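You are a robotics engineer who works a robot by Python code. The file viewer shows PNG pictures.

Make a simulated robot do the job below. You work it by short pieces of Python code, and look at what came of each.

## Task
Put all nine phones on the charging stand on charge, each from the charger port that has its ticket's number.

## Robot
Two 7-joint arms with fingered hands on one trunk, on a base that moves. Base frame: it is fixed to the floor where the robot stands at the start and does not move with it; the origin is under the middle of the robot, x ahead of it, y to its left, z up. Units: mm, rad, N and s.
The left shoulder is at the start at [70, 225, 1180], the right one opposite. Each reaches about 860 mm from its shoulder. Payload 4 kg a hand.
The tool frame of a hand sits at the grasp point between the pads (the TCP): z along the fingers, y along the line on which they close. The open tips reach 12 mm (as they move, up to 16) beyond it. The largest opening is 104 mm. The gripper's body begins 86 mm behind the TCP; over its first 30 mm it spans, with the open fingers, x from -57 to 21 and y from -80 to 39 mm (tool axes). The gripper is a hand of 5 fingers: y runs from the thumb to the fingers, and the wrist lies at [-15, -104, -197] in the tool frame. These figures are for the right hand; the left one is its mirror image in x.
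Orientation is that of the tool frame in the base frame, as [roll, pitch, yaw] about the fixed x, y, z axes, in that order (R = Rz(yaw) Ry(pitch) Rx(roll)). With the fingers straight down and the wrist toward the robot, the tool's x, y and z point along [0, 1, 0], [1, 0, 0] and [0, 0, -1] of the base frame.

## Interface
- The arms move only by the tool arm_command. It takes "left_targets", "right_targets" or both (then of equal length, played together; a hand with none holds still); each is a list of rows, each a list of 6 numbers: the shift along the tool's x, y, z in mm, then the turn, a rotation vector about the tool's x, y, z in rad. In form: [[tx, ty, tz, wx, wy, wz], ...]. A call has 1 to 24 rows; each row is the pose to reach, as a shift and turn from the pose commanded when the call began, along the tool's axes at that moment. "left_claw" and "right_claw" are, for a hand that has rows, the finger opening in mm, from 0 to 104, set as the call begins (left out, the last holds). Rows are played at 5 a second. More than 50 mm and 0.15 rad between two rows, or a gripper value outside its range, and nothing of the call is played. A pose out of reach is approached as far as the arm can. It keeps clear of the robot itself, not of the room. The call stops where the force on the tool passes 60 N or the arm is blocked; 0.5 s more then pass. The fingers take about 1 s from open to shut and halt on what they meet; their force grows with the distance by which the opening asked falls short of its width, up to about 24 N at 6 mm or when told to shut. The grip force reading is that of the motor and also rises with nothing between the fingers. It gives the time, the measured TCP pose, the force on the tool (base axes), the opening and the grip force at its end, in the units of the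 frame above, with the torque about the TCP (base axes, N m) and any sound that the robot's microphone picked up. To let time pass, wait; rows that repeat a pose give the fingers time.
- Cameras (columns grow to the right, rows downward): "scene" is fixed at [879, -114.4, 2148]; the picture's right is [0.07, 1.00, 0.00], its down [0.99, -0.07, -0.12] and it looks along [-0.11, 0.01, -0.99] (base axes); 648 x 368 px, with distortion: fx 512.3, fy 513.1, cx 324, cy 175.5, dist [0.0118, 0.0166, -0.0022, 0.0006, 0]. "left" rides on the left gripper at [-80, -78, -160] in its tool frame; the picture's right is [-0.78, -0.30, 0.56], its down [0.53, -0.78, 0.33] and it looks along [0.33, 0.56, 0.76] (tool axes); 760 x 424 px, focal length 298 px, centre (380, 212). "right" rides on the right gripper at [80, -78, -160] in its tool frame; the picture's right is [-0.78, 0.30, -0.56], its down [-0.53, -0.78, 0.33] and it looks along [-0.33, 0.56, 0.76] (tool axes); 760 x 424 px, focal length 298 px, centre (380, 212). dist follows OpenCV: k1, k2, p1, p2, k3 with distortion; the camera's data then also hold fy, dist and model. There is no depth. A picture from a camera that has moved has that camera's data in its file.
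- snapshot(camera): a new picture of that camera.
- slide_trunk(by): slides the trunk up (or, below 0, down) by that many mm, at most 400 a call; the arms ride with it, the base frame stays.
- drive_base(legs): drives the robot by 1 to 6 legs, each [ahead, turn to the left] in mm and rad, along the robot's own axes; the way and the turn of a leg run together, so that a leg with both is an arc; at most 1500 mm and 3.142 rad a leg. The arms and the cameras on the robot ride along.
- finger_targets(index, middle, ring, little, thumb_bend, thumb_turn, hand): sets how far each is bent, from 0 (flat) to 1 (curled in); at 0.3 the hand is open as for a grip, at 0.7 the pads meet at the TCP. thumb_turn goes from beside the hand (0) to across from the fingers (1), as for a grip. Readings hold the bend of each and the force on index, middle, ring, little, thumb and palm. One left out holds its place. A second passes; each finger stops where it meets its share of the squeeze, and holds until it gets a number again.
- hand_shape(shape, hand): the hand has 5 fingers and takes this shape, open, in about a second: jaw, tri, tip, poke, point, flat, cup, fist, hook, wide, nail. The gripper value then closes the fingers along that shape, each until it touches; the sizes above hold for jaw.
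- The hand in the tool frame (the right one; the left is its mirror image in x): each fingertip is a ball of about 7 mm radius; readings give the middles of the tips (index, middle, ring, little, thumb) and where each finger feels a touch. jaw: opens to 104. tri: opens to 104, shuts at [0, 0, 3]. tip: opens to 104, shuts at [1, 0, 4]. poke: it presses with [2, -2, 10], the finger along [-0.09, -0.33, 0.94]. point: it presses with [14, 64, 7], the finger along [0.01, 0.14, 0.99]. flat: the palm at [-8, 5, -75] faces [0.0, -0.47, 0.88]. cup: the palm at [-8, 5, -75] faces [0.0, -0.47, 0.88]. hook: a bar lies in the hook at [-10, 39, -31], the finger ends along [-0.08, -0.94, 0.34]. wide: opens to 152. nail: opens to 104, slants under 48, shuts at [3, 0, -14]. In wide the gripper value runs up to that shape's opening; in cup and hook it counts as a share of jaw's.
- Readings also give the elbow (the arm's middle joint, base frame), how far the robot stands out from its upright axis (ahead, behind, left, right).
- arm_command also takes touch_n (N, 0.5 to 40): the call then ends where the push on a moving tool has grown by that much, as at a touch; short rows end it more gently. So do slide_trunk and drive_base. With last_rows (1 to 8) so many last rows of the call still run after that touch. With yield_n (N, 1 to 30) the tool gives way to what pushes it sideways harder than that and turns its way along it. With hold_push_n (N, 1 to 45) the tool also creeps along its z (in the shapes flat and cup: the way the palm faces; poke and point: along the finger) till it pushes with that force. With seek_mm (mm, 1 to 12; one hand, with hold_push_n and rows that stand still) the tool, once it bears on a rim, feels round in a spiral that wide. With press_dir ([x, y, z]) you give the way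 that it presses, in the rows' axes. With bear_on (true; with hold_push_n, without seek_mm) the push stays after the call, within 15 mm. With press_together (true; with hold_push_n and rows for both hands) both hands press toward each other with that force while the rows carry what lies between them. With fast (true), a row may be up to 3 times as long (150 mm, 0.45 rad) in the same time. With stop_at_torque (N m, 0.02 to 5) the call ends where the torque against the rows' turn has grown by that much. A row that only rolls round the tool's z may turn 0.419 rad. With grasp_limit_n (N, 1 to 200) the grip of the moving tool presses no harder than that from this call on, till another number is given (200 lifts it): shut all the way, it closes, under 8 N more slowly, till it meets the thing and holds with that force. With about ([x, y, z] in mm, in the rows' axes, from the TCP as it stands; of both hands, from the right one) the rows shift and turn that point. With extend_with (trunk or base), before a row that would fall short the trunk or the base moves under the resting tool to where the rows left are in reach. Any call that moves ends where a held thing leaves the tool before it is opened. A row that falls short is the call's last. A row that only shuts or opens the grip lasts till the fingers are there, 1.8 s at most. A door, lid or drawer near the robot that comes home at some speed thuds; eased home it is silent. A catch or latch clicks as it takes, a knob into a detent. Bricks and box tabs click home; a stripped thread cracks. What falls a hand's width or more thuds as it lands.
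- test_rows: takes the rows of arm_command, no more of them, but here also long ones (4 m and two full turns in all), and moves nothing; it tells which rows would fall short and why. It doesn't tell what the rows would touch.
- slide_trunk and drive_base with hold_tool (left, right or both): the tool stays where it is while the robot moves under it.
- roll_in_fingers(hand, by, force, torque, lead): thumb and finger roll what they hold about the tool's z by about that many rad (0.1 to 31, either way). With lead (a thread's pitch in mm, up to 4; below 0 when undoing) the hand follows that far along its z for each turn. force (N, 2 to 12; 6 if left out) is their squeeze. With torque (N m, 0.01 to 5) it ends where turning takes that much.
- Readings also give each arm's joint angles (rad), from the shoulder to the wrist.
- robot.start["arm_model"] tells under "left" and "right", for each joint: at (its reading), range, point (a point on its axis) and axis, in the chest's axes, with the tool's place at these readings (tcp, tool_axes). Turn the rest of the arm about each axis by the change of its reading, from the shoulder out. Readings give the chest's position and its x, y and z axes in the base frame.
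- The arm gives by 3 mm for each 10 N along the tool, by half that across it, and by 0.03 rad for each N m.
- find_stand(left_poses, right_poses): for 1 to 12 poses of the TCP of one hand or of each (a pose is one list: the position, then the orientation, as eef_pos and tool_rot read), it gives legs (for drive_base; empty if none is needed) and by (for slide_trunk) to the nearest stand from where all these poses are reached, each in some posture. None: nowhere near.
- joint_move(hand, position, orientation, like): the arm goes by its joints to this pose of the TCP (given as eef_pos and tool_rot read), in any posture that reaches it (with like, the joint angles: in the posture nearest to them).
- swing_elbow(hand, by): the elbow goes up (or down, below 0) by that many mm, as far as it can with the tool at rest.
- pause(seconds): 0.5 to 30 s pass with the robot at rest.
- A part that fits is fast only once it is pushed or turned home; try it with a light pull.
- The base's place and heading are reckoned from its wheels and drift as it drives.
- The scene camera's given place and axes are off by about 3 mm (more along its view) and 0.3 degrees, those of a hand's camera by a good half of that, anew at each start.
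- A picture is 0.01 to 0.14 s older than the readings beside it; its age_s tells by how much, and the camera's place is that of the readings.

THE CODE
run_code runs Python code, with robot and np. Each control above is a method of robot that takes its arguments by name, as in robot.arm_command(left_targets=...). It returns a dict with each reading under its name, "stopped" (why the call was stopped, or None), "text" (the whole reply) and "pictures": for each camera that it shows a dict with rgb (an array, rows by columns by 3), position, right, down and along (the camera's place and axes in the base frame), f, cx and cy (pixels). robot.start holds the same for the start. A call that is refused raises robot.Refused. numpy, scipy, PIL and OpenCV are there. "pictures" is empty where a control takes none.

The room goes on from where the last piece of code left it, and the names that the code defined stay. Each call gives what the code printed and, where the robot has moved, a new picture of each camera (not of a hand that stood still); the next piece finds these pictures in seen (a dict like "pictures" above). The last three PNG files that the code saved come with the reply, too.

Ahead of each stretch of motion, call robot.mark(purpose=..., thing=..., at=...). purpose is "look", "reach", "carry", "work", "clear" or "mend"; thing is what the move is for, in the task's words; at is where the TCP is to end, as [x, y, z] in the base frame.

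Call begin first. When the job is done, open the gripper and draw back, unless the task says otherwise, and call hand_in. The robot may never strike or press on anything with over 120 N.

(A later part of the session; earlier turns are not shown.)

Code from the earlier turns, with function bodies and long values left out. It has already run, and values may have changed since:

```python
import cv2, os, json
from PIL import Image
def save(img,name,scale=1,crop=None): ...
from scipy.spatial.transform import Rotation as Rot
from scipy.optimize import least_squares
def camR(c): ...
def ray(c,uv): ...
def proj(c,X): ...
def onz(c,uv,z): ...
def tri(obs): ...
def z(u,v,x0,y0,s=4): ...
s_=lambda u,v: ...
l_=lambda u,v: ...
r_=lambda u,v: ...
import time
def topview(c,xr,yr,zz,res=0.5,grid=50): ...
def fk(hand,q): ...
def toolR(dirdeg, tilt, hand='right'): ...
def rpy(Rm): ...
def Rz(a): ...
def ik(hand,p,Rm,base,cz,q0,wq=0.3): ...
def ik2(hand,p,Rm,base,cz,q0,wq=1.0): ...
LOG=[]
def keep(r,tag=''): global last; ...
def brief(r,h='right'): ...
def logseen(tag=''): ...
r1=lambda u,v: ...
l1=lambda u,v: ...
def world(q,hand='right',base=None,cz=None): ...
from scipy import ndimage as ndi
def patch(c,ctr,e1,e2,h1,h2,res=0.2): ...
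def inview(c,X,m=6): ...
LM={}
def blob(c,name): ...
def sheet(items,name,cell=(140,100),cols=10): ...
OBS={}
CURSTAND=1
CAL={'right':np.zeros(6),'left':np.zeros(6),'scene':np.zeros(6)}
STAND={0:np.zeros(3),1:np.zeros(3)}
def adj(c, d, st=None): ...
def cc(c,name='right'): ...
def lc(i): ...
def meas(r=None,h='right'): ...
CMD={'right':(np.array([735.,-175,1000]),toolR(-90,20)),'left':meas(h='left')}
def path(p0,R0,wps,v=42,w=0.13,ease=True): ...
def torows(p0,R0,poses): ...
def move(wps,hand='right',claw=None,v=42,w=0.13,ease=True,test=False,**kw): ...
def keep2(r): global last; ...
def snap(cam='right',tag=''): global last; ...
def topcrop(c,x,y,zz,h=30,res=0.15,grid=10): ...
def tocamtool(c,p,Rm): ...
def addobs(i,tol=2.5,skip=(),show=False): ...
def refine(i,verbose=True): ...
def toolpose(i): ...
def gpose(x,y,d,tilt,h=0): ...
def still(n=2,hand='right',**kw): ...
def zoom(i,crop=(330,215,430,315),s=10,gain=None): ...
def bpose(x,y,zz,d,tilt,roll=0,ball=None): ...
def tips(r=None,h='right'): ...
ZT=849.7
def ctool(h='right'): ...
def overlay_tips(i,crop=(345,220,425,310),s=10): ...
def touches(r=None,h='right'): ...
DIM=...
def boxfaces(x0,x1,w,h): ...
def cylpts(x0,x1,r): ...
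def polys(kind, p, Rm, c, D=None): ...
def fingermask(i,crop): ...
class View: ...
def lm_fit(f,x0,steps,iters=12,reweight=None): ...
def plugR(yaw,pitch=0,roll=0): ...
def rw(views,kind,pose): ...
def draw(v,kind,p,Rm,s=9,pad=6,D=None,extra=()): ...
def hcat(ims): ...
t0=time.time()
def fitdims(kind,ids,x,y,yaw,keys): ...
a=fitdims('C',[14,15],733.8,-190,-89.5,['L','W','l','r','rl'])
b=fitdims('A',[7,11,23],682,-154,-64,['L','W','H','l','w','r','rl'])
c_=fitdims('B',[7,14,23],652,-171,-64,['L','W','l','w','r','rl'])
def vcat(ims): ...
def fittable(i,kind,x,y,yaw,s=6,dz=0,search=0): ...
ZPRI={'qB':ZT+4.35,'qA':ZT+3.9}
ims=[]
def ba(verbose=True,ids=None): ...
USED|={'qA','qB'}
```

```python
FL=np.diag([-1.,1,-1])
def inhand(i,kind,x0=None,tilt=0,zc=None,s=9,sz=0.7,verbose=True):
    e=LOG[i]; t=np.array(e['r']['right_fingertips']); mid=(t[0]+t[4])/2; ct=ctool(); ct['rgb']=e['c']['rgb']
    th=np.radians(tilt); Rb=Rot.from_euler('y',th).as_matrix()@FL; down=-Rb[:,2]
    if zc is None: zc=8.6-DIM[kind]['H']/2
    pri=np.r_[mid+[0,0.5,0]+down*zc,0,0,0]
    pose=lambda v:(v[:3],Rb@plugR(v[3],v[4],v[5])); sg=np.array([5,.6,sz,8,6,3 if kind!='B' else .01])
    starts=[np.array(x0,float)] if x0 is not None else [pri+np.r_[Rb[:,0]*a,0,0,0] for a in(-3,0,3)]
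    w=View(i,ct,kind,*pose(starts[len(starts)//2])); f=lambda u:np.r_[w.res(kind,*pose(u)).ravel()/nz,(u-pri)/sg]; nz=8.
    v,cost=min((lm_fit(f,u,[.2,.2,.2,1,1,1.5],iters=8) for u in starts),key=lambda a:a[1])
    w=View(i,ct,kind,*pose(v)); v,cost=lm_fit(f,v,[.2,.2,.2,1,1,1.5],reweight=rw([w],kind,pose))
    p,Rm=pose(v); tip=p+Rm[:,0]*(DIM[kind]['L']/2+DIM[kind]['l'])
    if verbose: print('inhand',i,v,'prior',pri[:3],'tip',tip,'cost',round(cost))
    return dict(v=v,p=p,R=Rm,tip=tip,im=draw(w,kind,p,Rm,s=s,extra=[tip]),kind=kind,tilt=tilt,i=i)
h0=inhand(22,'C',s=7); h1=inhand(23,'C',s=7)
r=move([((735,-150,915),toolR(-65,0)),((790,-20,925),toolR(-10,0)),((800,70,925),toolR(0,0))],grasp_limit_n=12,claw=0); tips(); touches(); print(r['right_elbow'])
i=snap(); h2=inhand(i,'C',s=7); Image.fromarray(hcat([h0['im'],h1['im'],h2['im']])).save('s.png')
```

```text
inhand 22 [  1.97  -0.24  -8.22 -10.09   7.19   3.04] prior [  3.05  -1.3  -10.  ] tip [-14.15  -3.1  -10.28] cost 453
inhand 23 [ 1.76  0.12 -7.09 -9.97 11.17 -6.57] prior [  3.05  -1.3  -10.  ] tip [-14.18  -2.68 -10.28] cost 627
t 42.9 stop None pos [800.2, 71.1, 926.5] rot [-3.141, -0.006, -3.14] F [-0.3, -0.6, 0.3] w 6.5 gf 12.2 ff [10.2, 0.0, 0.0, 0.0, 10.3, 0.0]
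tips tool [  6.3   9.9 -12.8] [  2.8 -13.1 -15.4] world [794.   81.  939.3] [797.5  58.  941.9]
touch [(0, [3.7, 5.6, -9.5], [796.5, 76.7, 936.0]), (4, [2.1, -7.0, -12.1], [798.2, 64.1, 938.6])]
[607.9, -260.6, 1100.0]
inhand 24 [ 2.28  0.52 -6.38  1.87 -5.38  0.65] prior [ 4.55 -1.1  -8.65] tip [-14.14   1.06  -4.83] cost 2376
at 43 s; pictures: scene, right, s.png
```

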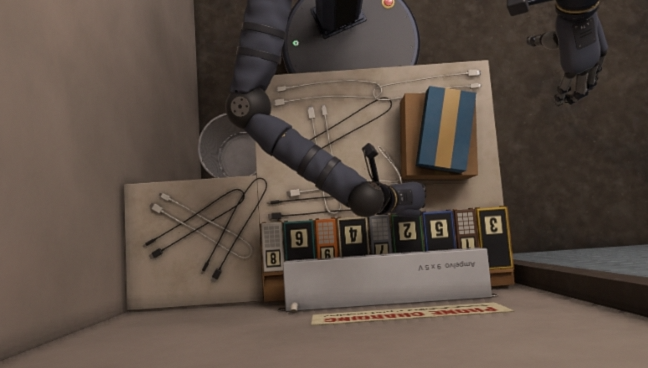

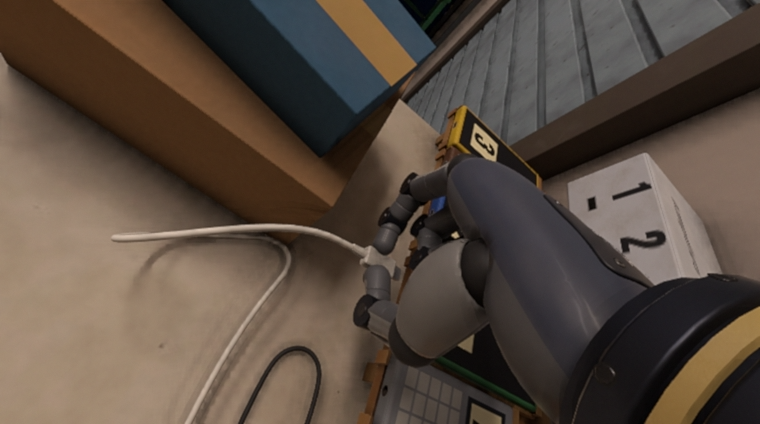

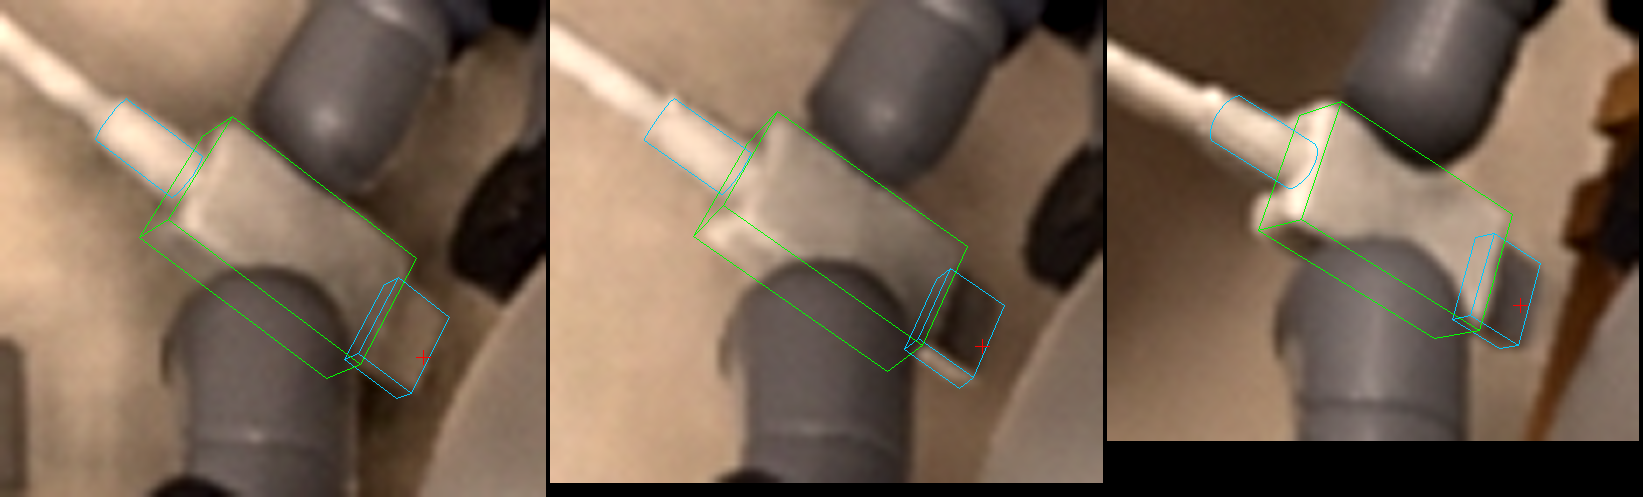

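```python
for k in DIM: DIM[k]['rho']=0.9
_ang=np.linspace(0,2*np.pi,16,endpoint=False); _cir=np.stack([np.cos(_ang),np.sin(_ang)],1)
def polys(kind,p,Rm,c,D=None):
    D=D or DIM[kind]; L=D['L']; eye=Rm.T@(c['position']-p); pr=lambda V:np.atleast_2d(proj(c,np.array(V)@Rm.T+p))
    H2=lambda U:cv2.convexHull(U.astype(np.float32)).reshape(-1,2).astype(float)
    hull=lambda V:H2(pr(V))
    d=eye/np.linalg.norm(eye); e1=np.cross(d,[1,0,0.01]); e1/=np.linalg.norm(e1); e2=np.cross(d,e1); ring=_cir@np.array([e1,e2])
    def rh(V,r): return hull((np.array(V,float)[:,None,:]+r*ring[None]).reshape(-1,3))
    def box(n,x0,x1,w,h): return [(n+f,pr(V)) for f,V,N in boxfaces(x0,x1,w,h) if (eye-V[0])@np.array(N)>0]
    rho=max(0.05,D['rho'])
    if kind=='B':
        m=[('m',hull(cylpts(L/2,L/2+D['l'],D['w']/2)))]
        b=[('b',hull(np.vstack([cylpts(-L/2+rho*.6,L/2-rho*.6,D['W']/2),cylpts(-L/2,L/2,D['W']/2-rho*.6)])))]
    else:
        m=box('m',L/2,L/2+D['l'],D['w'],D['h']); F=boxfaces(-L/2+rho,L/2-rho,D['W']-2*rho,D['H']-2*rho)
        b=[('bs',rh([v for f,V,N in F for v in V],rho))]
        for nm in('b','f','top','bot'):
            f,V,N=[a for a in F if a[0]==nm][0]
            if (eye-V[0])@np.array(N)>0:
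                N=np.array(N,float); u=np.array([[0,1,0],[0,0,1]] if nm in 'bf' else [[1,0,0],[0,1,0]],float); o=_cir@u
                b.append(('b'+nm,hull((np.array(V)[:,None,:]+rho*(0.6*N+0.8*o[None])).reshape(-1,3))))
    s=[('s',hull(cylpts(-L/2-D['rl'],-L/2,D['r'])))]; k=[('k',hull(cylpts(-L/2-D['rl']-7,-L/2-D['rl'],1.65)))]
    if eye[0]<-L/2: return m+b+s+k
    if eye[0]>L/2: return k+s+b+m
    return m+k+s+b
def fingermask(i,crop):
    e=LOG[i]; h=e['cam']; Hh,Ww=crop[3]-crop[1],crop[2]-crop[0]
    if h!='right': return np.zeros((Hh,Ww),bool)
    M=np.zeros((424,760),np.uint8); ct=ctool(); t=np.array(e['r']['right_fingertips'])
    for k,rad,back in((0,6.6,[0,16,-7]),(4,7.8,[0,-24,-9])):
        for s in np.linspace(0,1,10):
            X=t[k]+s*np.array(back); u=proj(ct,X); d=(X-ct['position'])@ct['along']
            cv2.circle(M,(int(round(u[0]*16)),int(round(u[1]*16))),int(16*((rad+(1.0*s))*298/d+1.3)),1,-1,cv2.LINE_8,4)
    cv2.fillPoly(M,[np.array([(416,266),(406,281),(398,297),(394,310),(394,424),(760,424),(760,150),(450,150),(415,175),(400,205),(416,240),(409,248),(404,260),(407,266)])],1)
    return M[crop[1]:crop[3],crop[0]:crop[2]]>0
def fitdims(kind,ids,init,keys,sp=0.7):
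    D0=DIM[kind]; cams=[lc(j) for j in ids]; n=len(ids)
    def pose(v,j):
        D=dict(D0); D.update(dict(zip(keys,v[3*n:])))
        if kind=='B': D['H']=D['W']
        return np.array([v[3*j],v[3*j+1],ZT+D['H']/2]),plugR(v[3*j+2]),D
    v=np.r_[np.concatenate([fittable(j,kind,*a)[0] for j,a in zip(ids,init)]),[D0[k] for k in keys]]
    views=[View(j,c,kind,*pose(v,k)[:2]) for k,(j,c) in enumerate(zip(ids,cams))]; cache={}
    def one(k,u):
        key=(k,)+tuple(u[3*k:3*k+3])+tuple(u[3*n:])
        if key not in cache: cache[key]=views[k].res(kind,*pose(u,k)).ravel()/8
        return cache[key]
    f=lambda u:np.concatenate([one(k,u) for k in range(n)]+[(u[3*n:]-[D0[k] for k in keys])/sp])
    v,c=lm_fit(f,v,[.2,.2,1]*n+[.25]*len(keys))
    print(kind,v[:3*n].reshape(-1,3).round(1).tolist(),dict(zip(keys,v[3*n:].round(2).tolist())),round(c))
    return hcat([draw(w,kind,*pose(v,k)[:2],s=5,pad=0,D=pose(v,k)[2]) for k,w in enumerate(views)]),pose(v,0)[2]
a,Dc=fitdims('C',[7,14,19,20,21,22],[(736,-189,-90),(733.5,-190,-90),(732,-190,-90),(732,-190,-90),(724,-190,-100),(716,-190,-100)],['L','W','H','l','w','h','r','rl','rho'])
b,Da=fitdims('A',[7,11,19,21,23],[(681,-153.2,-64)]*5,['L','W','H','l','w','h','r','rl','rho'])
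c_,Db=fitdims('B',[7,14,19,21,23],[(650.7,-169.4,-64)]*5,['L','W','l','w','r','rl','rho'])
Image.fromarray(vcat([a,b,c_])).save('s.png')
```

```text
C [[736.5, -190.7, -88.2], [733.9, -191.6, -89.0], [732.8, -191.2, -88.7], [733.0, -191.5, -88.8], [725.9, -192.0, -91.3], [716.1, -191.6, -108.4]] {'L': 22.63, 'W': 12.51, 'H': 4.4, 'l': 3.79, 'w': 7.38, 'h': 3.4, 'r': 2.02, 'rl': 8.4, 'rho': 2.22} 10189
A [[681.0, -153.4, -64.5], [680.9, -153.7, -64.1], [681.0, -153.4, -64.1], [681.1, -153.3, -64.2], [681.1, -153.2, -64.2]] {'L': 23.74, 'W': 15.53, 'H': 7.14, 'l': 8.44, 'w': 11.8, 'h': 1.91, 'r': 2.39, 'rl': 6.75, 'rho': 1.51} 16972
B [[650.8, -168.9, -64.3], [650.7, -169.3, -63.7], [650.6, -169.1, -63.7], [650.7, -169.2, -64.0], [650.7, -169.1, -64.1]] {'L': 21.66, 'W': 8.77, 'l': 7.5, 'w': 5.26, 'r': 2.24, 'rl': 8.73, 'rho': 1.3} 11684
at 43 s; pictures: none, as the robot has not moved
```

View /workdir/runs/start0/s.png

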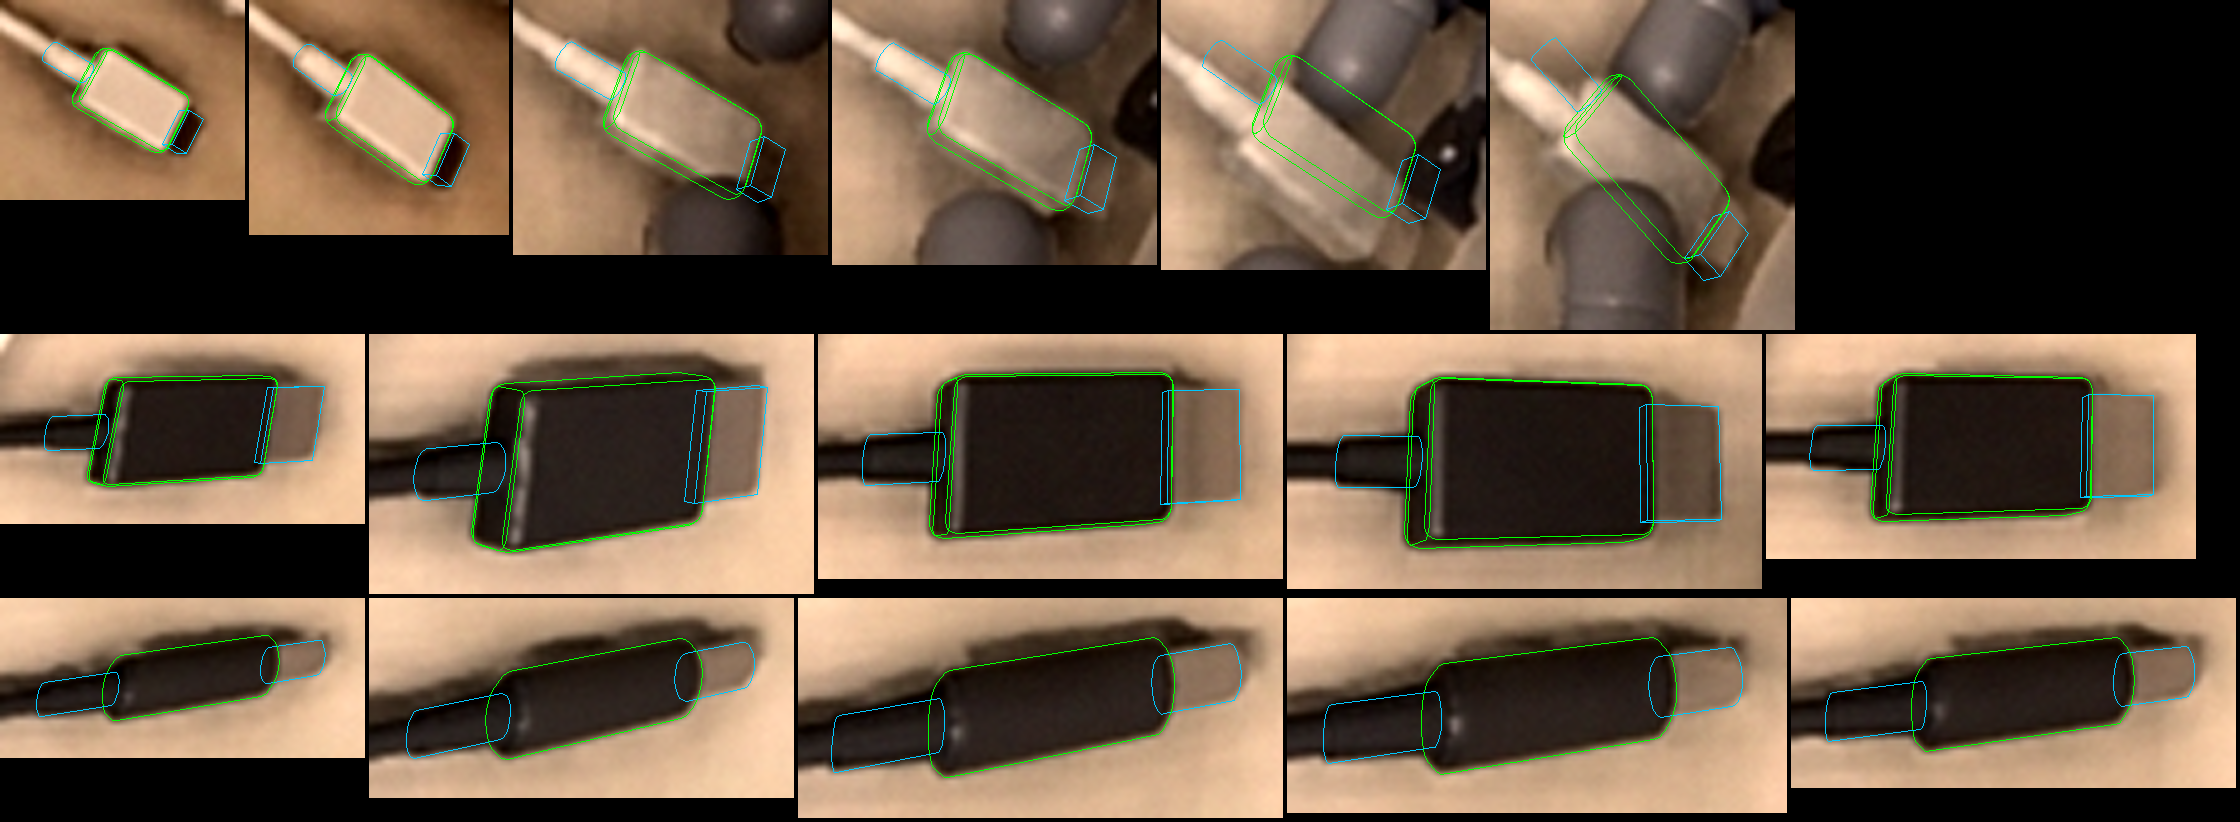

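```python
DIM['A'].update(L=23.8,W=15.7,H=7.6,l=8.3,w=11.9,h=4.3,r=2.4,rl=7.,rho=1.4); DIM['B'].update(L=21.7,W=8.8,H=8.8,l=7.5,w=5.3,h=5.3,r=2.25,rl=8.7,rho=1.3)
DIM['C'].update(L=21.8,W=12,H=6.4,l=5.6,w=8.3,h=2.6,r=2.25,rl=8.3,rho=1.1)
a,Dc=fitdims('C',[7,14,19,20],[(736,-190,-89),(733.5,-191,-89),(732.5,-191,-89),(732.5,-191,-89)],['L','W','l','r','rl'])
def inhand(i,kind,x0=None,tilt=0,zc=None,s=7,sz=0.8,verbose=True,tipx=None,multi=True,extra=()):
    e=LOG[i]; t=np.array(e['r']['right_fingertips']); mid=(t[0]+t[4])/2; ct=ctool(); ct['rgb']=e['c']['rgb']
    th=np.radians(tilt); Rb=Rot.from_euler('y',th).as_matrix()@FL; down=-Rb[:,2]
    if zc is None: zc=8.6-DIM[kind]['H']/2
    pri=np.r_[mid+[0,0.4,0]+down*zc,0,0,0]; TL=DIM[kind]['L']/2+DIM[kind]['l']
    pose=lambda v:(v[:3],Rb@plugR(v[3],v[4],v[5])); sg=np.array([5,.4,sz,8,6,5 if kind!='B' else .01]); nz=14.
    base=np.array(x0,float) if x0 is not None else pri.copy()
    w=View(i,ct,kind,*pose(base),sig=1.3)
    def f(u):
        out=[w.res(kind,*pose(u)).ravel()/nz,(u-pri)/sg]
        if tipx is not None: p_,R_=pose(u); out.append([((p_+R_[:,0]*TL)@tipx[0]-tipx[1])/tipx[2]])
        return np.concatenate(out)
    starts=[base]
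    if multi:
        cand=[base+np.r_[Rb[:,0]*a+Rb[:,1]*b,y,0,0] for a in(-4,-2,0,2,4) for b in(-1.2,0,1.2) for y in(-14,-7,0,7,14)]
        starts+=sorted(cand,key=lambda u:(f(u)**2).sum())[:3]
    v,cost=min((lm_fit(f,u,[.25,.25,.25,1.2,1.5,2],iters=7) for u in starts),key=lambda a:a[1])
    w=View(i,ct,kind,*pose(v)); v,cost=lm_fit(f,v,[.2,.2,.2,1,1,1.5],reweight=rw([w],kind,pose))
    p,Rm=pose(v); tip=p+Rm[:,0]*TL
    if verbose: print('inhand',i,v,'prior',pri[:3],'tip',tip,'cost',round(cost))
    return dict(v=v,p=p,R=Rm,tip=tip,im=draw(w,kind,p,Rm,s=s,extra=[tip]+list(extra)),kind=kind,tilt=tilt,i=i)
DIM['C'].update({k:Dc[k] for k in('L','W','r','rl')})
hs=[inhand(j,'C') for j in(22,23,24)]
Image.fromarray(vcat([a,hcat([h['im'] for h in hs])])).save('s.png')
```

```text
C [[735.8, -189.4, -89.2], [733.1, -189.8, -90.1], [731.7, -189.9, -90.4], [731.8, -190.3, -90.7]] {'L': 21.6, 'W': 11.96, 'l': 5.31, 'r': 2.1, 'rl': 8.14} 5329
inhand 22 [  2.73  -1.25 -10.22  -8.75   5.2    0.95] prior [  3.05  -1.4  -10.05] tip [-13.42  -3.73 -11.7 ] cost 148
inhand 23 [ 3.12 -1.15 -9.83 -5.83  5.33  1.16] prior [  3.05  -1.4  -10.05] tip [-13.12  -2.81 -11.35] cost 238
inhand 24 [ 3.73 -1.05 -9.53  2.65 -6.59 -0.77] prior [ 4.55 -1.2  -8.7 ] tip [-12.54  -0.29  -7.65] cost 810
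at 43 s; pictures: s.png
```

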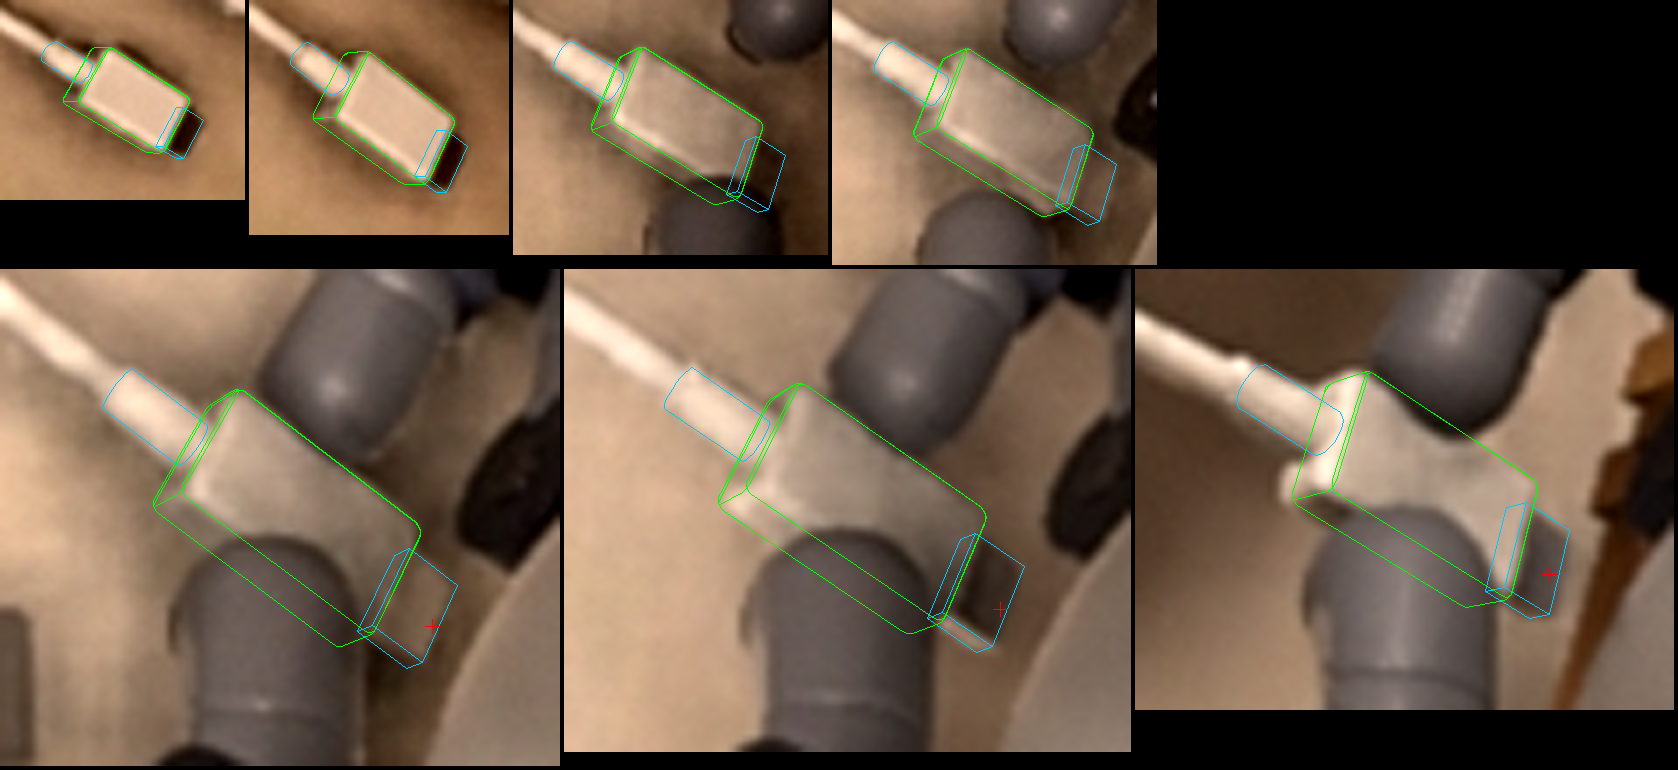

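```python
for l in (5.6,6.2,6.8):
    DIM['C']['l']=l
    for j,h in zip((22,23,24),hs): inhand(j,'C',x0=h['v'],multi=False)
print(addobs(24,tol=9))
DIM['C']['l']=6.3
print(move([((812,180,920),toolR(0,0)),((818,284,902),toolR(0,0))],test=True))
```

```text
inhand 22 [  2.63  -1.19 -10.07  -9.08   5.64   1.06] prior [  3.05  -1.4  -10.05] tip [-13.48  -3.76 -11.68] cost 148
inhand 23 [ 3.16 -1.12 -9.77 -6.01  5.5   1.83] prior [  3.05  -1.4  -10.05] tip [-13.08  -2.83 -11.35] cost 248
inhand 24 [ 3.38 -0.62 -8.84  2.81 -6.51  0.09] prior [ 4.55 -1.2  -8.7 ] tip [-12.9    0.18  -6.98] cost 805
inhand 22 [ 2.76 -1.06 -9.88 -7.75  3.39  1.46] prior [  3.05  -1.4  -10.05] tip [-14.05  -3.34 -10.89] cost 157
inhand 23 [ 3.06 -0.86 -9.41 -5.08  4.16  3.91] prior [  3.05  -1.4  -10.05] tip [-13.83  -2.36 -10.64] cost 256
inhand 24 [ 3.51 -0.67 -9.02  3.12 -6.7   0.13] prior [ 4.55 -1.2  -8.7 ] tip [-13.35   0.25  -7.04] cost 784
inhand 22 [ 2.95 -1.08 -9.95 -6.81  1.76  1.63] prior [  3.05  -1.4  -10.05] tip [-14.52  -3.16 -10.49] cost 161
inhand 23 [ 3.44 -0.99 -9.76 -3.57  2.03  8.83] prior [  3.05  -1.4  -10.05] tip [-14.11  -2.08 -10.38] cost 277
inhand 24 [ 3.08 -0.2  -8.14  3.29 -7.21  0.68] prior [ 4.55 -1.2  -8.7 ] tip [-14.35   0.8   -5.93] cost 790
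['s7', 's3']
every row is in reach
right fingertips at the last pose, as now bent (base frame): [[812.0, 294.0, 915.0], [827.0, 282.0, 961.0], [843.0, 280.0, 967.0], [855.0, 279.0, 972.0], [815.0, 271.0, 917.0]]
at 43 s; pictures: scene
```

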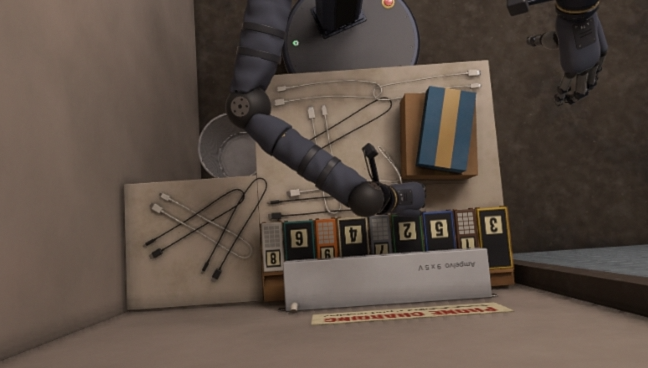

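```python
DIM['C']['l']=6.5; OBS.pop((24,'s3'),None)
for k in '2513': y=LM['t'+k][1]+0.4; LM['s'+k]=np.array([843.45+0.0075*(y-12.7),y,906.65])
def axis():
    d_=LM['p1']-LM['p9']; return np.degrees(np.arctan2(-d_[0],d_[1]))
def toolfor(h,tgt,gap,roll=True):
    # tool pose that puts the plug's tip gap mm before tgt, its axis along the socket's
    Rp=plugR(axis()); Rm=Rp@h['R'].T
    if h['kind']=='B' or not roll:
        Rm=Rp@(Rot.from_euler('y',np.radians(h['tilt'])).as_matrix()@FL@plugR(h['v'][3],h['v'][4],0)).T
    return np.array(tgt)-gap*Rp[:,0]-Rm@h['tip'],Rm
h=inhand(24,'C',x0=hs[2]['v'],multi=False)
pt,Rt=toolfor(h,LM['s3'],14); print(pt,rpy(Rt))
r=move([((810,185,918),Rt),(pt,Rt)],v=35); tips(); touches(); print(r['right_elbow'])
i=snap(); print(addobs(i,tol=9,show=True)); refine(i); h=inhand(i,'C',x0=h['v'])
Image.fromarray(hcat([h['im'],zoom(i,(350,215,440,305),7)])).save('s.png')
```

```text
inhand 24 [ 3.73 -0.96 -9.42  3.12 -7.35 -0.49] prior [ 4.55 -1.2  -8.7 ] tip [-13.4   -0.03  -7.21] cost 781
[819.14 284.9  897.8 ] [3.126043308611699, 0.1275614717043656, 3.0784628192864867]
t 44.9 stop None pos [817.9, 284.5, 897.4] rot [3.124, 0.121, 3.076] F [-0.4, -0.6, -1.2] w 6.5 gf 12.1 ff [10.1, 0.0, 0.1, 0.0, 10.2, 0.0]
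tips tool [  5.6   8.6 -12.9] [  4.  -13.1 -15.2] world [811.3 293.3 909.7] [811.3 271.5 911.8]
touch [(0, [2.9, 4.8, -10.1], [814.1, 289.4, 907.2]), (4, [3.3, -7.0, -12.5], [812.7, 277.6, 909.3])]
[610.5, -67.5, 1098.3]
['s1']
pic 25 ['s1'] shift [0.4 1.2 0.5] rot [ 0.5  0.3 -0.2] rms 0.04
inhand 25 [ 3.16 -0.72 -8.79  3.82 -7.64  2.56] prior [ 4.8  -1.85 -8.65] tip [-13.94   0.42  -6.49] cost 579
at 45 s; pictures: scene, right, obs.png, s.png
```

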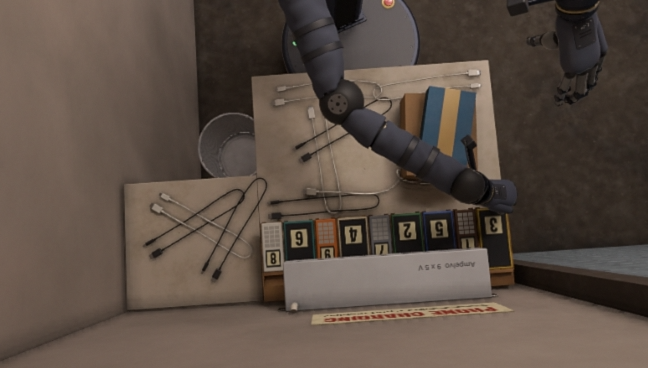

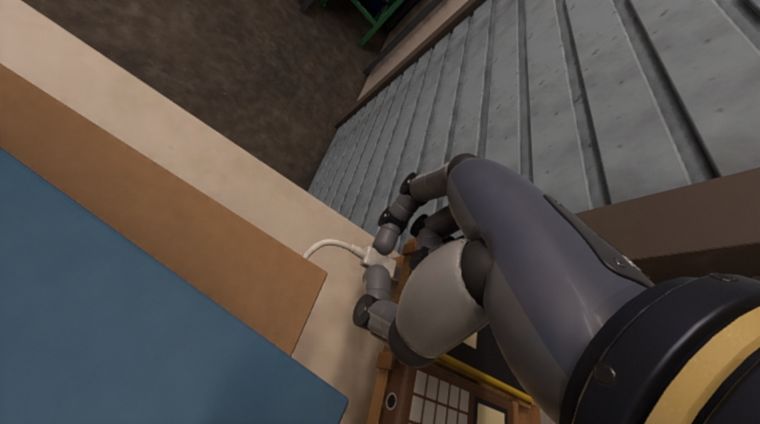

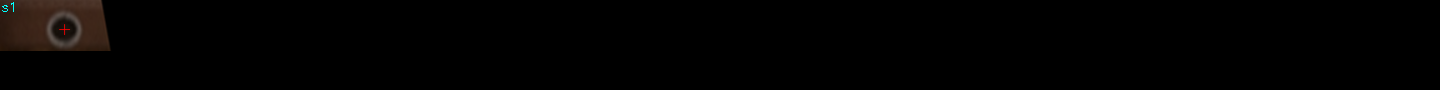

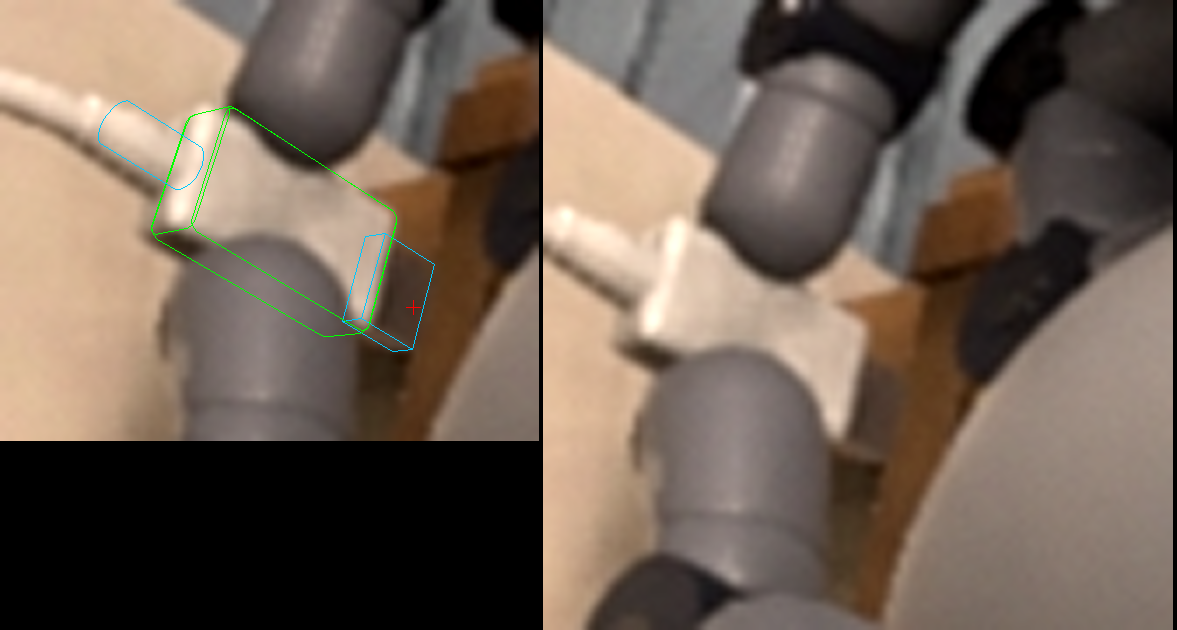

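```python
_polys0=polys
def polys(kind,p,Rm,c,D=None):
    out=_polys0(kind,p,Rm,c,D)
    if kind=='B': return out
    D=D or DIM[kind]; L,W,H,rho=D['L']/2,D['W']/2,D['H']/2,D['rho']; eye=Rm.T@(c['position']-p)
    if eye[2]<H: return out
    pr=lambda V:proj(c,np.array(V)@Rm.T+p); j=[n for n,q in out].index('btop'); add=[]
    a,b=rho*0.1,rho*1.15
    sx=-1 if eye[0]<0 else 1; sy=-1 if eye[1]<0 else 1
    add.append(('be1',pr([[sx*(L-a),-W+.5,H-rho*.7],[sx*(L-a),W-.5,H-rho*.7],[sx*(L-b),W-.5,H],[sx*(L-b),-W+.5,H]])))
    add.append(('be2',pr([[-L+.5,sy*(W-a),H-rho*.7],[L-.5,sy*(W-a),H-rho*.7],[L-.5,sy*(W-b),H],[-L+.5,sy*(W-b),H]])))
    return out[:j+1]+add+out[j+1:]
_draw0=draw
def draw(v,kind,p,Rm,s=9,pad=6,D=None,extra=()):
    x0,y0,x1,y1=v.crop; H_,W_=v.c['rgb'].shape[:2]; crop=(max(0,x0-pad),max(0,y0-pad),min(W_,x1+pad),min(H_,y1+pad)); im=zoom(v.i,crop,s).copy()
    for n,q in polys(kind,p,Rm,v.c,D):
        if n in('bs','btop','b','m','mtop','s'): cv2.polylines(im,[((q-crop[:2]+.5)*s).round().astype(np.int32)],True,(0,255,0) if n[0]=='b' else (0,200,255),1)
    for X in extra: cv2.drawMarker(im,tuple(((proj(v.c,X)-crop[:2]+.5)*s).round().astype(int).tolist()),(255,0,0),cv2.MARKER_CROSS,14,1)
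    return im
a,Dc=fitdims('C',[7,14,19,20],[(736,-189.5,-89),(733,-190,-90),(732,-190,-90),(732,-190,-90)],['L','W','l','r','rl'])
DIM['C'].update({k:Dc[k] for k in('L','W','r','rl')})
hs=[inhand(j,'C',s=5) for j in(22,23,24,25)]
Image.fromarray(vcat([a,hcat([h['im'] for h in hs])])).save('s.png')
```

```text
C [[736.0, -189.6, -88.7], [733.2, -190.0, -89.7], [731.8, -190.0, -90.0], [731.9, -190.2, -90.3]] {'L': 21.28, 'W': 11.46, 'l': 5.25, 'r': 2.08, 'rl': 8.29} 4989
inhand 22 [  2.96  -1.19 -10.3   -6.69   1.94   1.55] prior [  3.05  -1.4  -10.05] tip [-14.05  -3.18 -10.88] cost 147
inhand 23 [ 3.13 -1.09 -9.81 -3.7   1.63  2.24] prior [  3.05  -1.4  -10.05] tip [-13.97  -2.2  -10.29] cost 217
inhand 24 [ 4.21 -1.06 -9.58  1.75 -3.89 -0.08] prior [ 4.55 -1.2  -8.7 ] tip [-12.88  -0.54  -8.41] cost 696
inhand 25 [ 3.39 -0.94 -9.32  3.99 -7.44  2.43] prior [ 4.8  -1.85 -8.65] tip [-13.56   0.24  -7.1 ] cost 554
at 45 s; pictures: s.png
```

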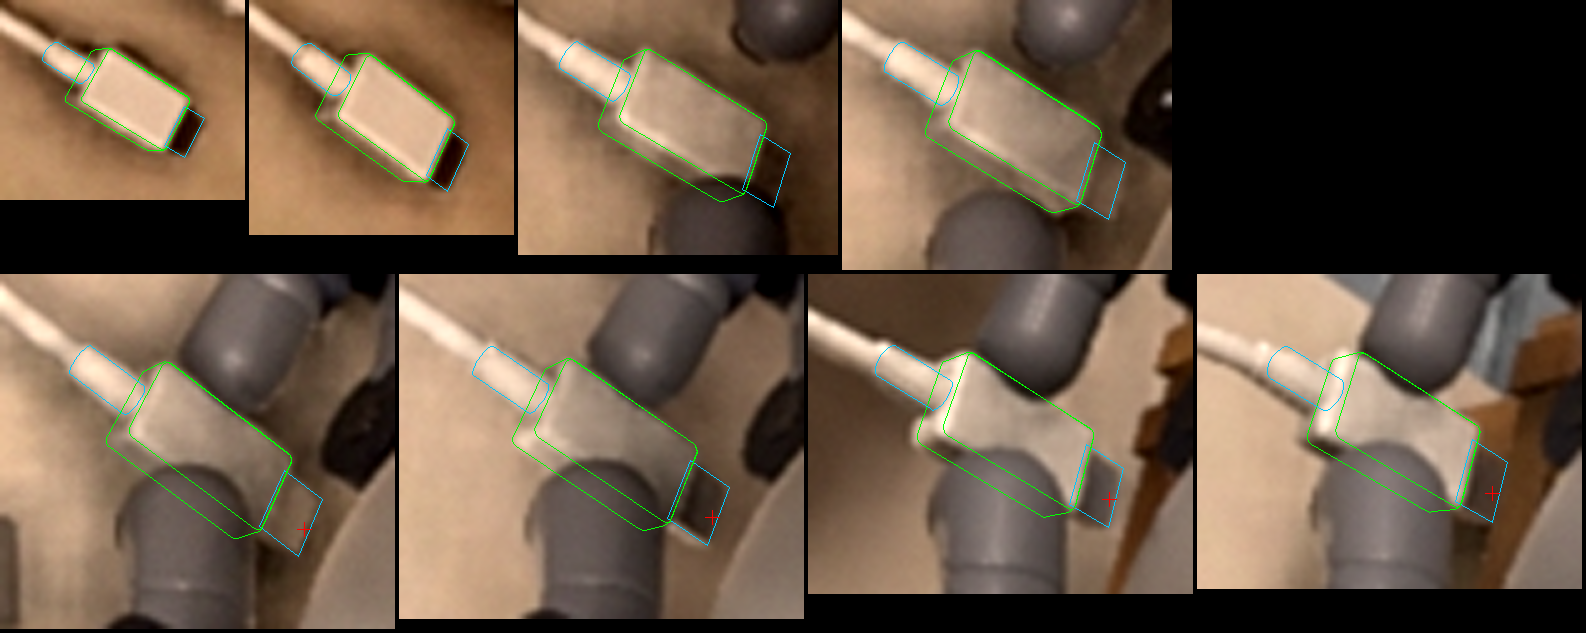

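```python
h=inhand(25,'C',x0=hs[2]['v'],multi=False)
hv=dict(hs[2]); 
def mk(kind,v,tilt=0):
    Rb=Rot.from_euler('y',np.radians(tilt)).as_matrix()@FL; v=np.array(v,float); Rm=Rb@plugR(*v[3:]); return dict(v=v,p=v[:3],R=Rm,tip=v[:3]+Rm[:,0]*(DIM[kind]['L']/2+DIM[kind]['l']),kind=kind,tilt=tilt)
h=mk('C',(h['v']+hs[2]['v'])/2)
pv,Rv=toolpose(25); print('vision',pv,'cmd',CMD['right'][0],'meas',meas()[0],'rot err',Rot.from_matrix(Rv@CMD['right'][1].T).as_rotvec()*1000)
def aim(h,tgt,gap,i):
    # command that brings the tip there, allowing for the arm's present offset from its command
    pv,Rv=toolpose(i); pc,Rc=CMD['right']; pt,Rt=toolfor(h,tgt,gap)
    return pt-(pv-pc),Rc@Rv.T@Rt
def report(h,tgt,i):
    pv,Rv=toolpose(i); Rp=plugR(axis()); e=Rp.T@(pv+Rv@h['tip']-tgt); a=np.degrees(Rot.from_matrix(Rp.T@Rv@h['R']).as_euler('xyz'))
    print('tip vs socket (in,left,up)',e.round(1),'roll,pitch-up,yaw',(a*[1,-1,1]).round(1)); return e
report(h,LM['s3'],25)
robot.mark(purpose='work',thing='phone 3 socket',at=[839,284,899])
r=move([aim(h,LM['s3'],3,25)],v=5,touch_n=2.5)
i=snap(); print(addobs(i,tol=9)); refine(i); pv,Rv=toolpose(i); h=inhand(i,'C',x0=h['v'],multi=False,extra=[Rv.T@(LM['s3']-pv)]); report(h,LM['s3'],i)
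Image.fromarray(hcat([h['im'],zoom(i,(360,230,430,300),9)])).save('s.png')
```

```text
inhand 25 [ 2.95 -0.44 -8.5   3.89 -6.75  3.72] prior [ 4.8  -1.85 -8.65] tip [-14.03   0.71  -6.49] cost 549
vision [818.45 286.82 897.97] cmd [819.14 284.9  897.8 ] meas [817.9 284.5 897.4] rot err [ 5.07  6.66 -2.99]
tip vs socket (in,left,up) [-14.6   1.9   0.3] roll,pitch-up,yaw [ 2.6  1.6 -0.5]
t 46.5 stop None pos [828.5, 283.2, 897.3] rot [-3.113, 0.098, 3.092] F [-0.7, -0.1, 0.8] w 6.4 gf 12.4 ff [9.9, 0.0, 0.0, 0.0, 10.0, 0.0]
['s1']
pic 26 ['s1'] shift [0.  2.1 0.4] rot [ 0.7  0.3 -0.2] rms 0.05
inhand 26 [ 4.2  -1.32 -9.46  2.82 -5.16  2.98] prior [ 4.95 -2.2  -8.55] tip [-12.85  -0.48  -7.92] cost 772
tip vs socket (in,left,up) [-4.1  0.   1. ] roll,pitch-up,yaw [1.1 0.4 0.1]
at 47 s; pictures: scene, right, s.png
```

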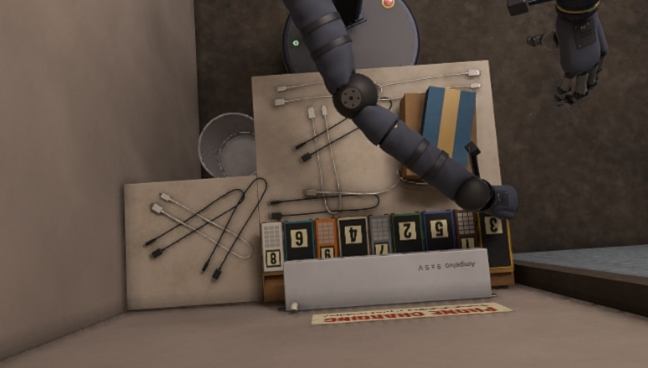

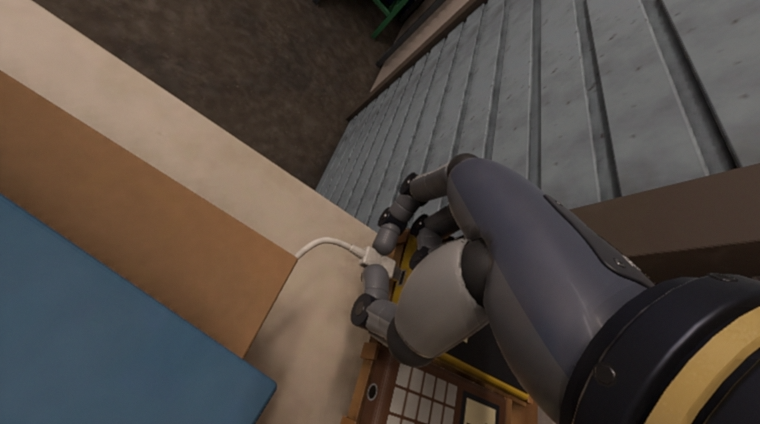

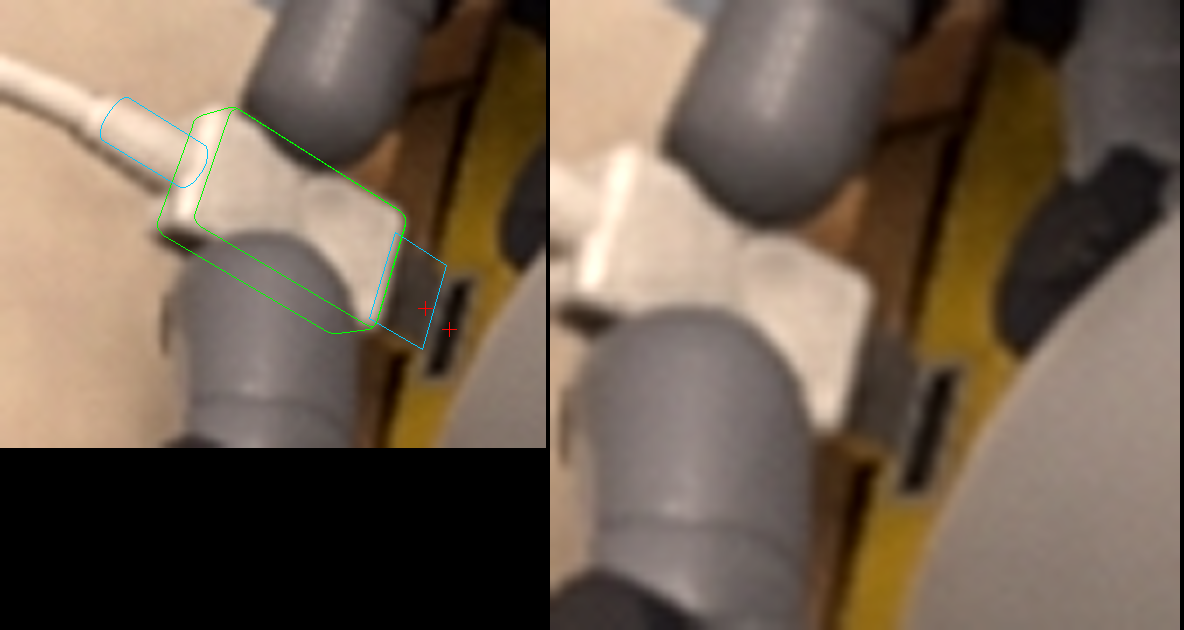

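```python
h=mk('C',(h['v']*2+hs[2]['v'])/3)
pa,Ra=aim(h,LM['s3'],1.0,i); U=plugR(axis())[:,0]
r=move([(pa,CMD['right'][1]),(pa+U*8,CMD['right'][1])],v=1.5,ease=False,touch_n=4); print([l for l in r['text'].split('\n') if 'sound' in l or 'hear' in l]); tips()
def look(h,tgt,s=7,save=True,**kw):
    i=snap(); addobs(i,tol=9); refine(i); pv,Rv=toolpose(i); n=inhand(i,h['kind'],x0=h['v'],tilt=h['tilt'],multi=False,extra=[Rv.T@(tgt-pv)],s=s,**kw); n['e']=report(n,tgt,i)
    if save: Image.fromarray(hcat([n['im'],zoom(i,(358,230,430,302),7)])).save('s.png')
    return n
h2=look(h,LM['s3'])
```

```text
t 49.7 stop stopped in row 8 (right hand): the force on the tool changed by as much as was asked; the commanded pose now lies on the row's line, as far along as the tool got pos [836.4, 283.4, 897.4] rot [-3.113, 0.098, 3.087] F [-1.7, -0.1, -0.2] w 6.2 gf 11.6 ff [9.8, 0.0, 0.0, 0.0, 9.7, 0.1]
[]
tips tool [  5.9   9.1 -13.7] [  6.6 -12.8 -14.2] world [829.7 293.3 910.2] [827.7 271.5 911.2]
pic 27 ['s1'] shift [0.1 1.5 0.2] rot [ 0.6  0.2 -0.1] rms 0.04
inhand 27 [  3.87  -0.89  -6.64   9.79 -16.69   6.47] prior [ 6.25 -1.45 -8.55] tip [-12.31   1.9   -1.71] cost 754
tip vs socket (in,left,up) [ 3.3  3.  -5.7] roll,pitch-up,yaw [  4.  -11.3   6.5]
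at 50 s; pictures: scene, right, s.png
```

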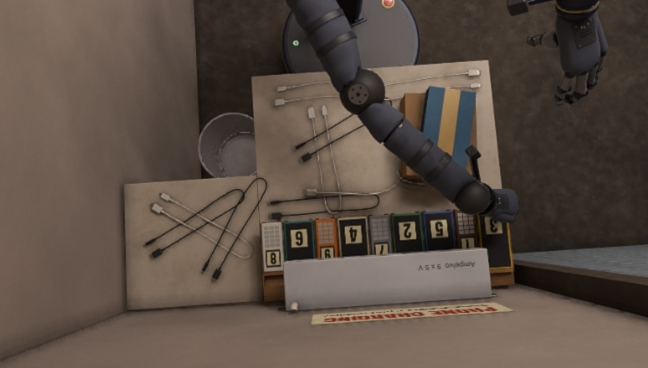

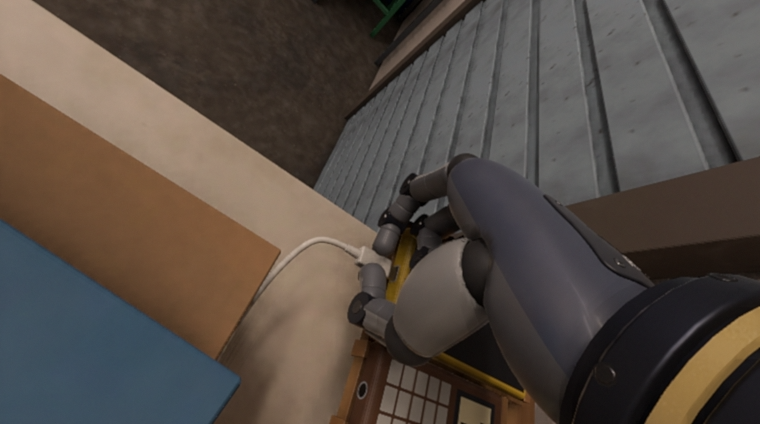

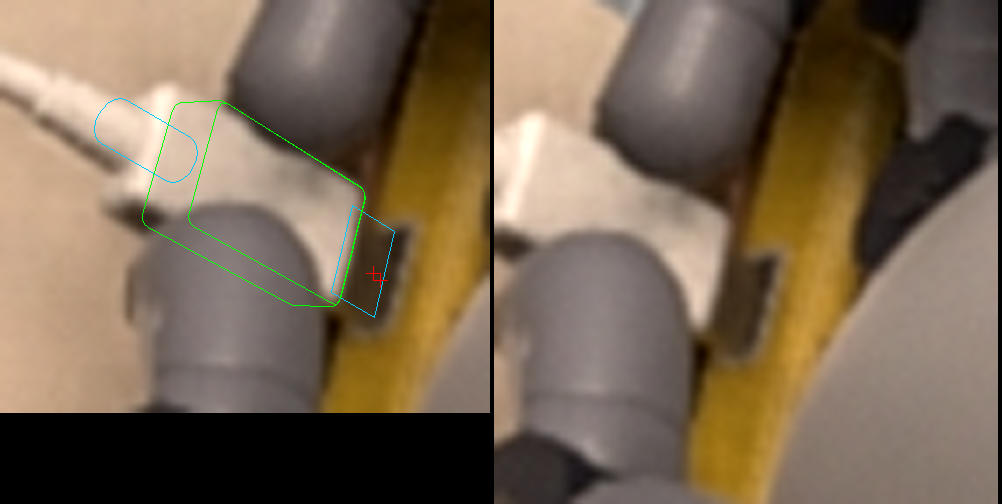

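```python
i=27; pv,Rv=toolpose(i)
hh=inhand(i,'C',x0=h['v']+[2.6,0,0,2,0,0],multi=False,extra=[Rv.T@(LM['s3']-pv)],s=9); report(hh,LM['s3'],i)
ims=[]
for j in(26,27):
    im,X=patch(lc(j),LM['s3'],[0,-1,0],[0,0,-1],10,9,0.05); im=np.clip(im*2.6,0,255).astype(np.uint8).copy(); cv2.rectangle(im,(200-83,180-25),(200+83,180+25),(255,0,0),1); ims.append(im)
Image.fromarray(hcat([hh['im']]+ims)).save('s.png')
```

```text
inhand 27 [ 5.75 -1.37 -7.16  1.77 -2.19  2.92] prior [ 6.25 -1.45 -8.55] tip [-11.37  -0.84  -6.51] cost 644
tip vs socket (in,left,up) [ 1.7  0.4 -1. ] roll,pitch-up,yaw [ 1.3  3.5 -0.9]
at 50 s; pictures: s.png
```

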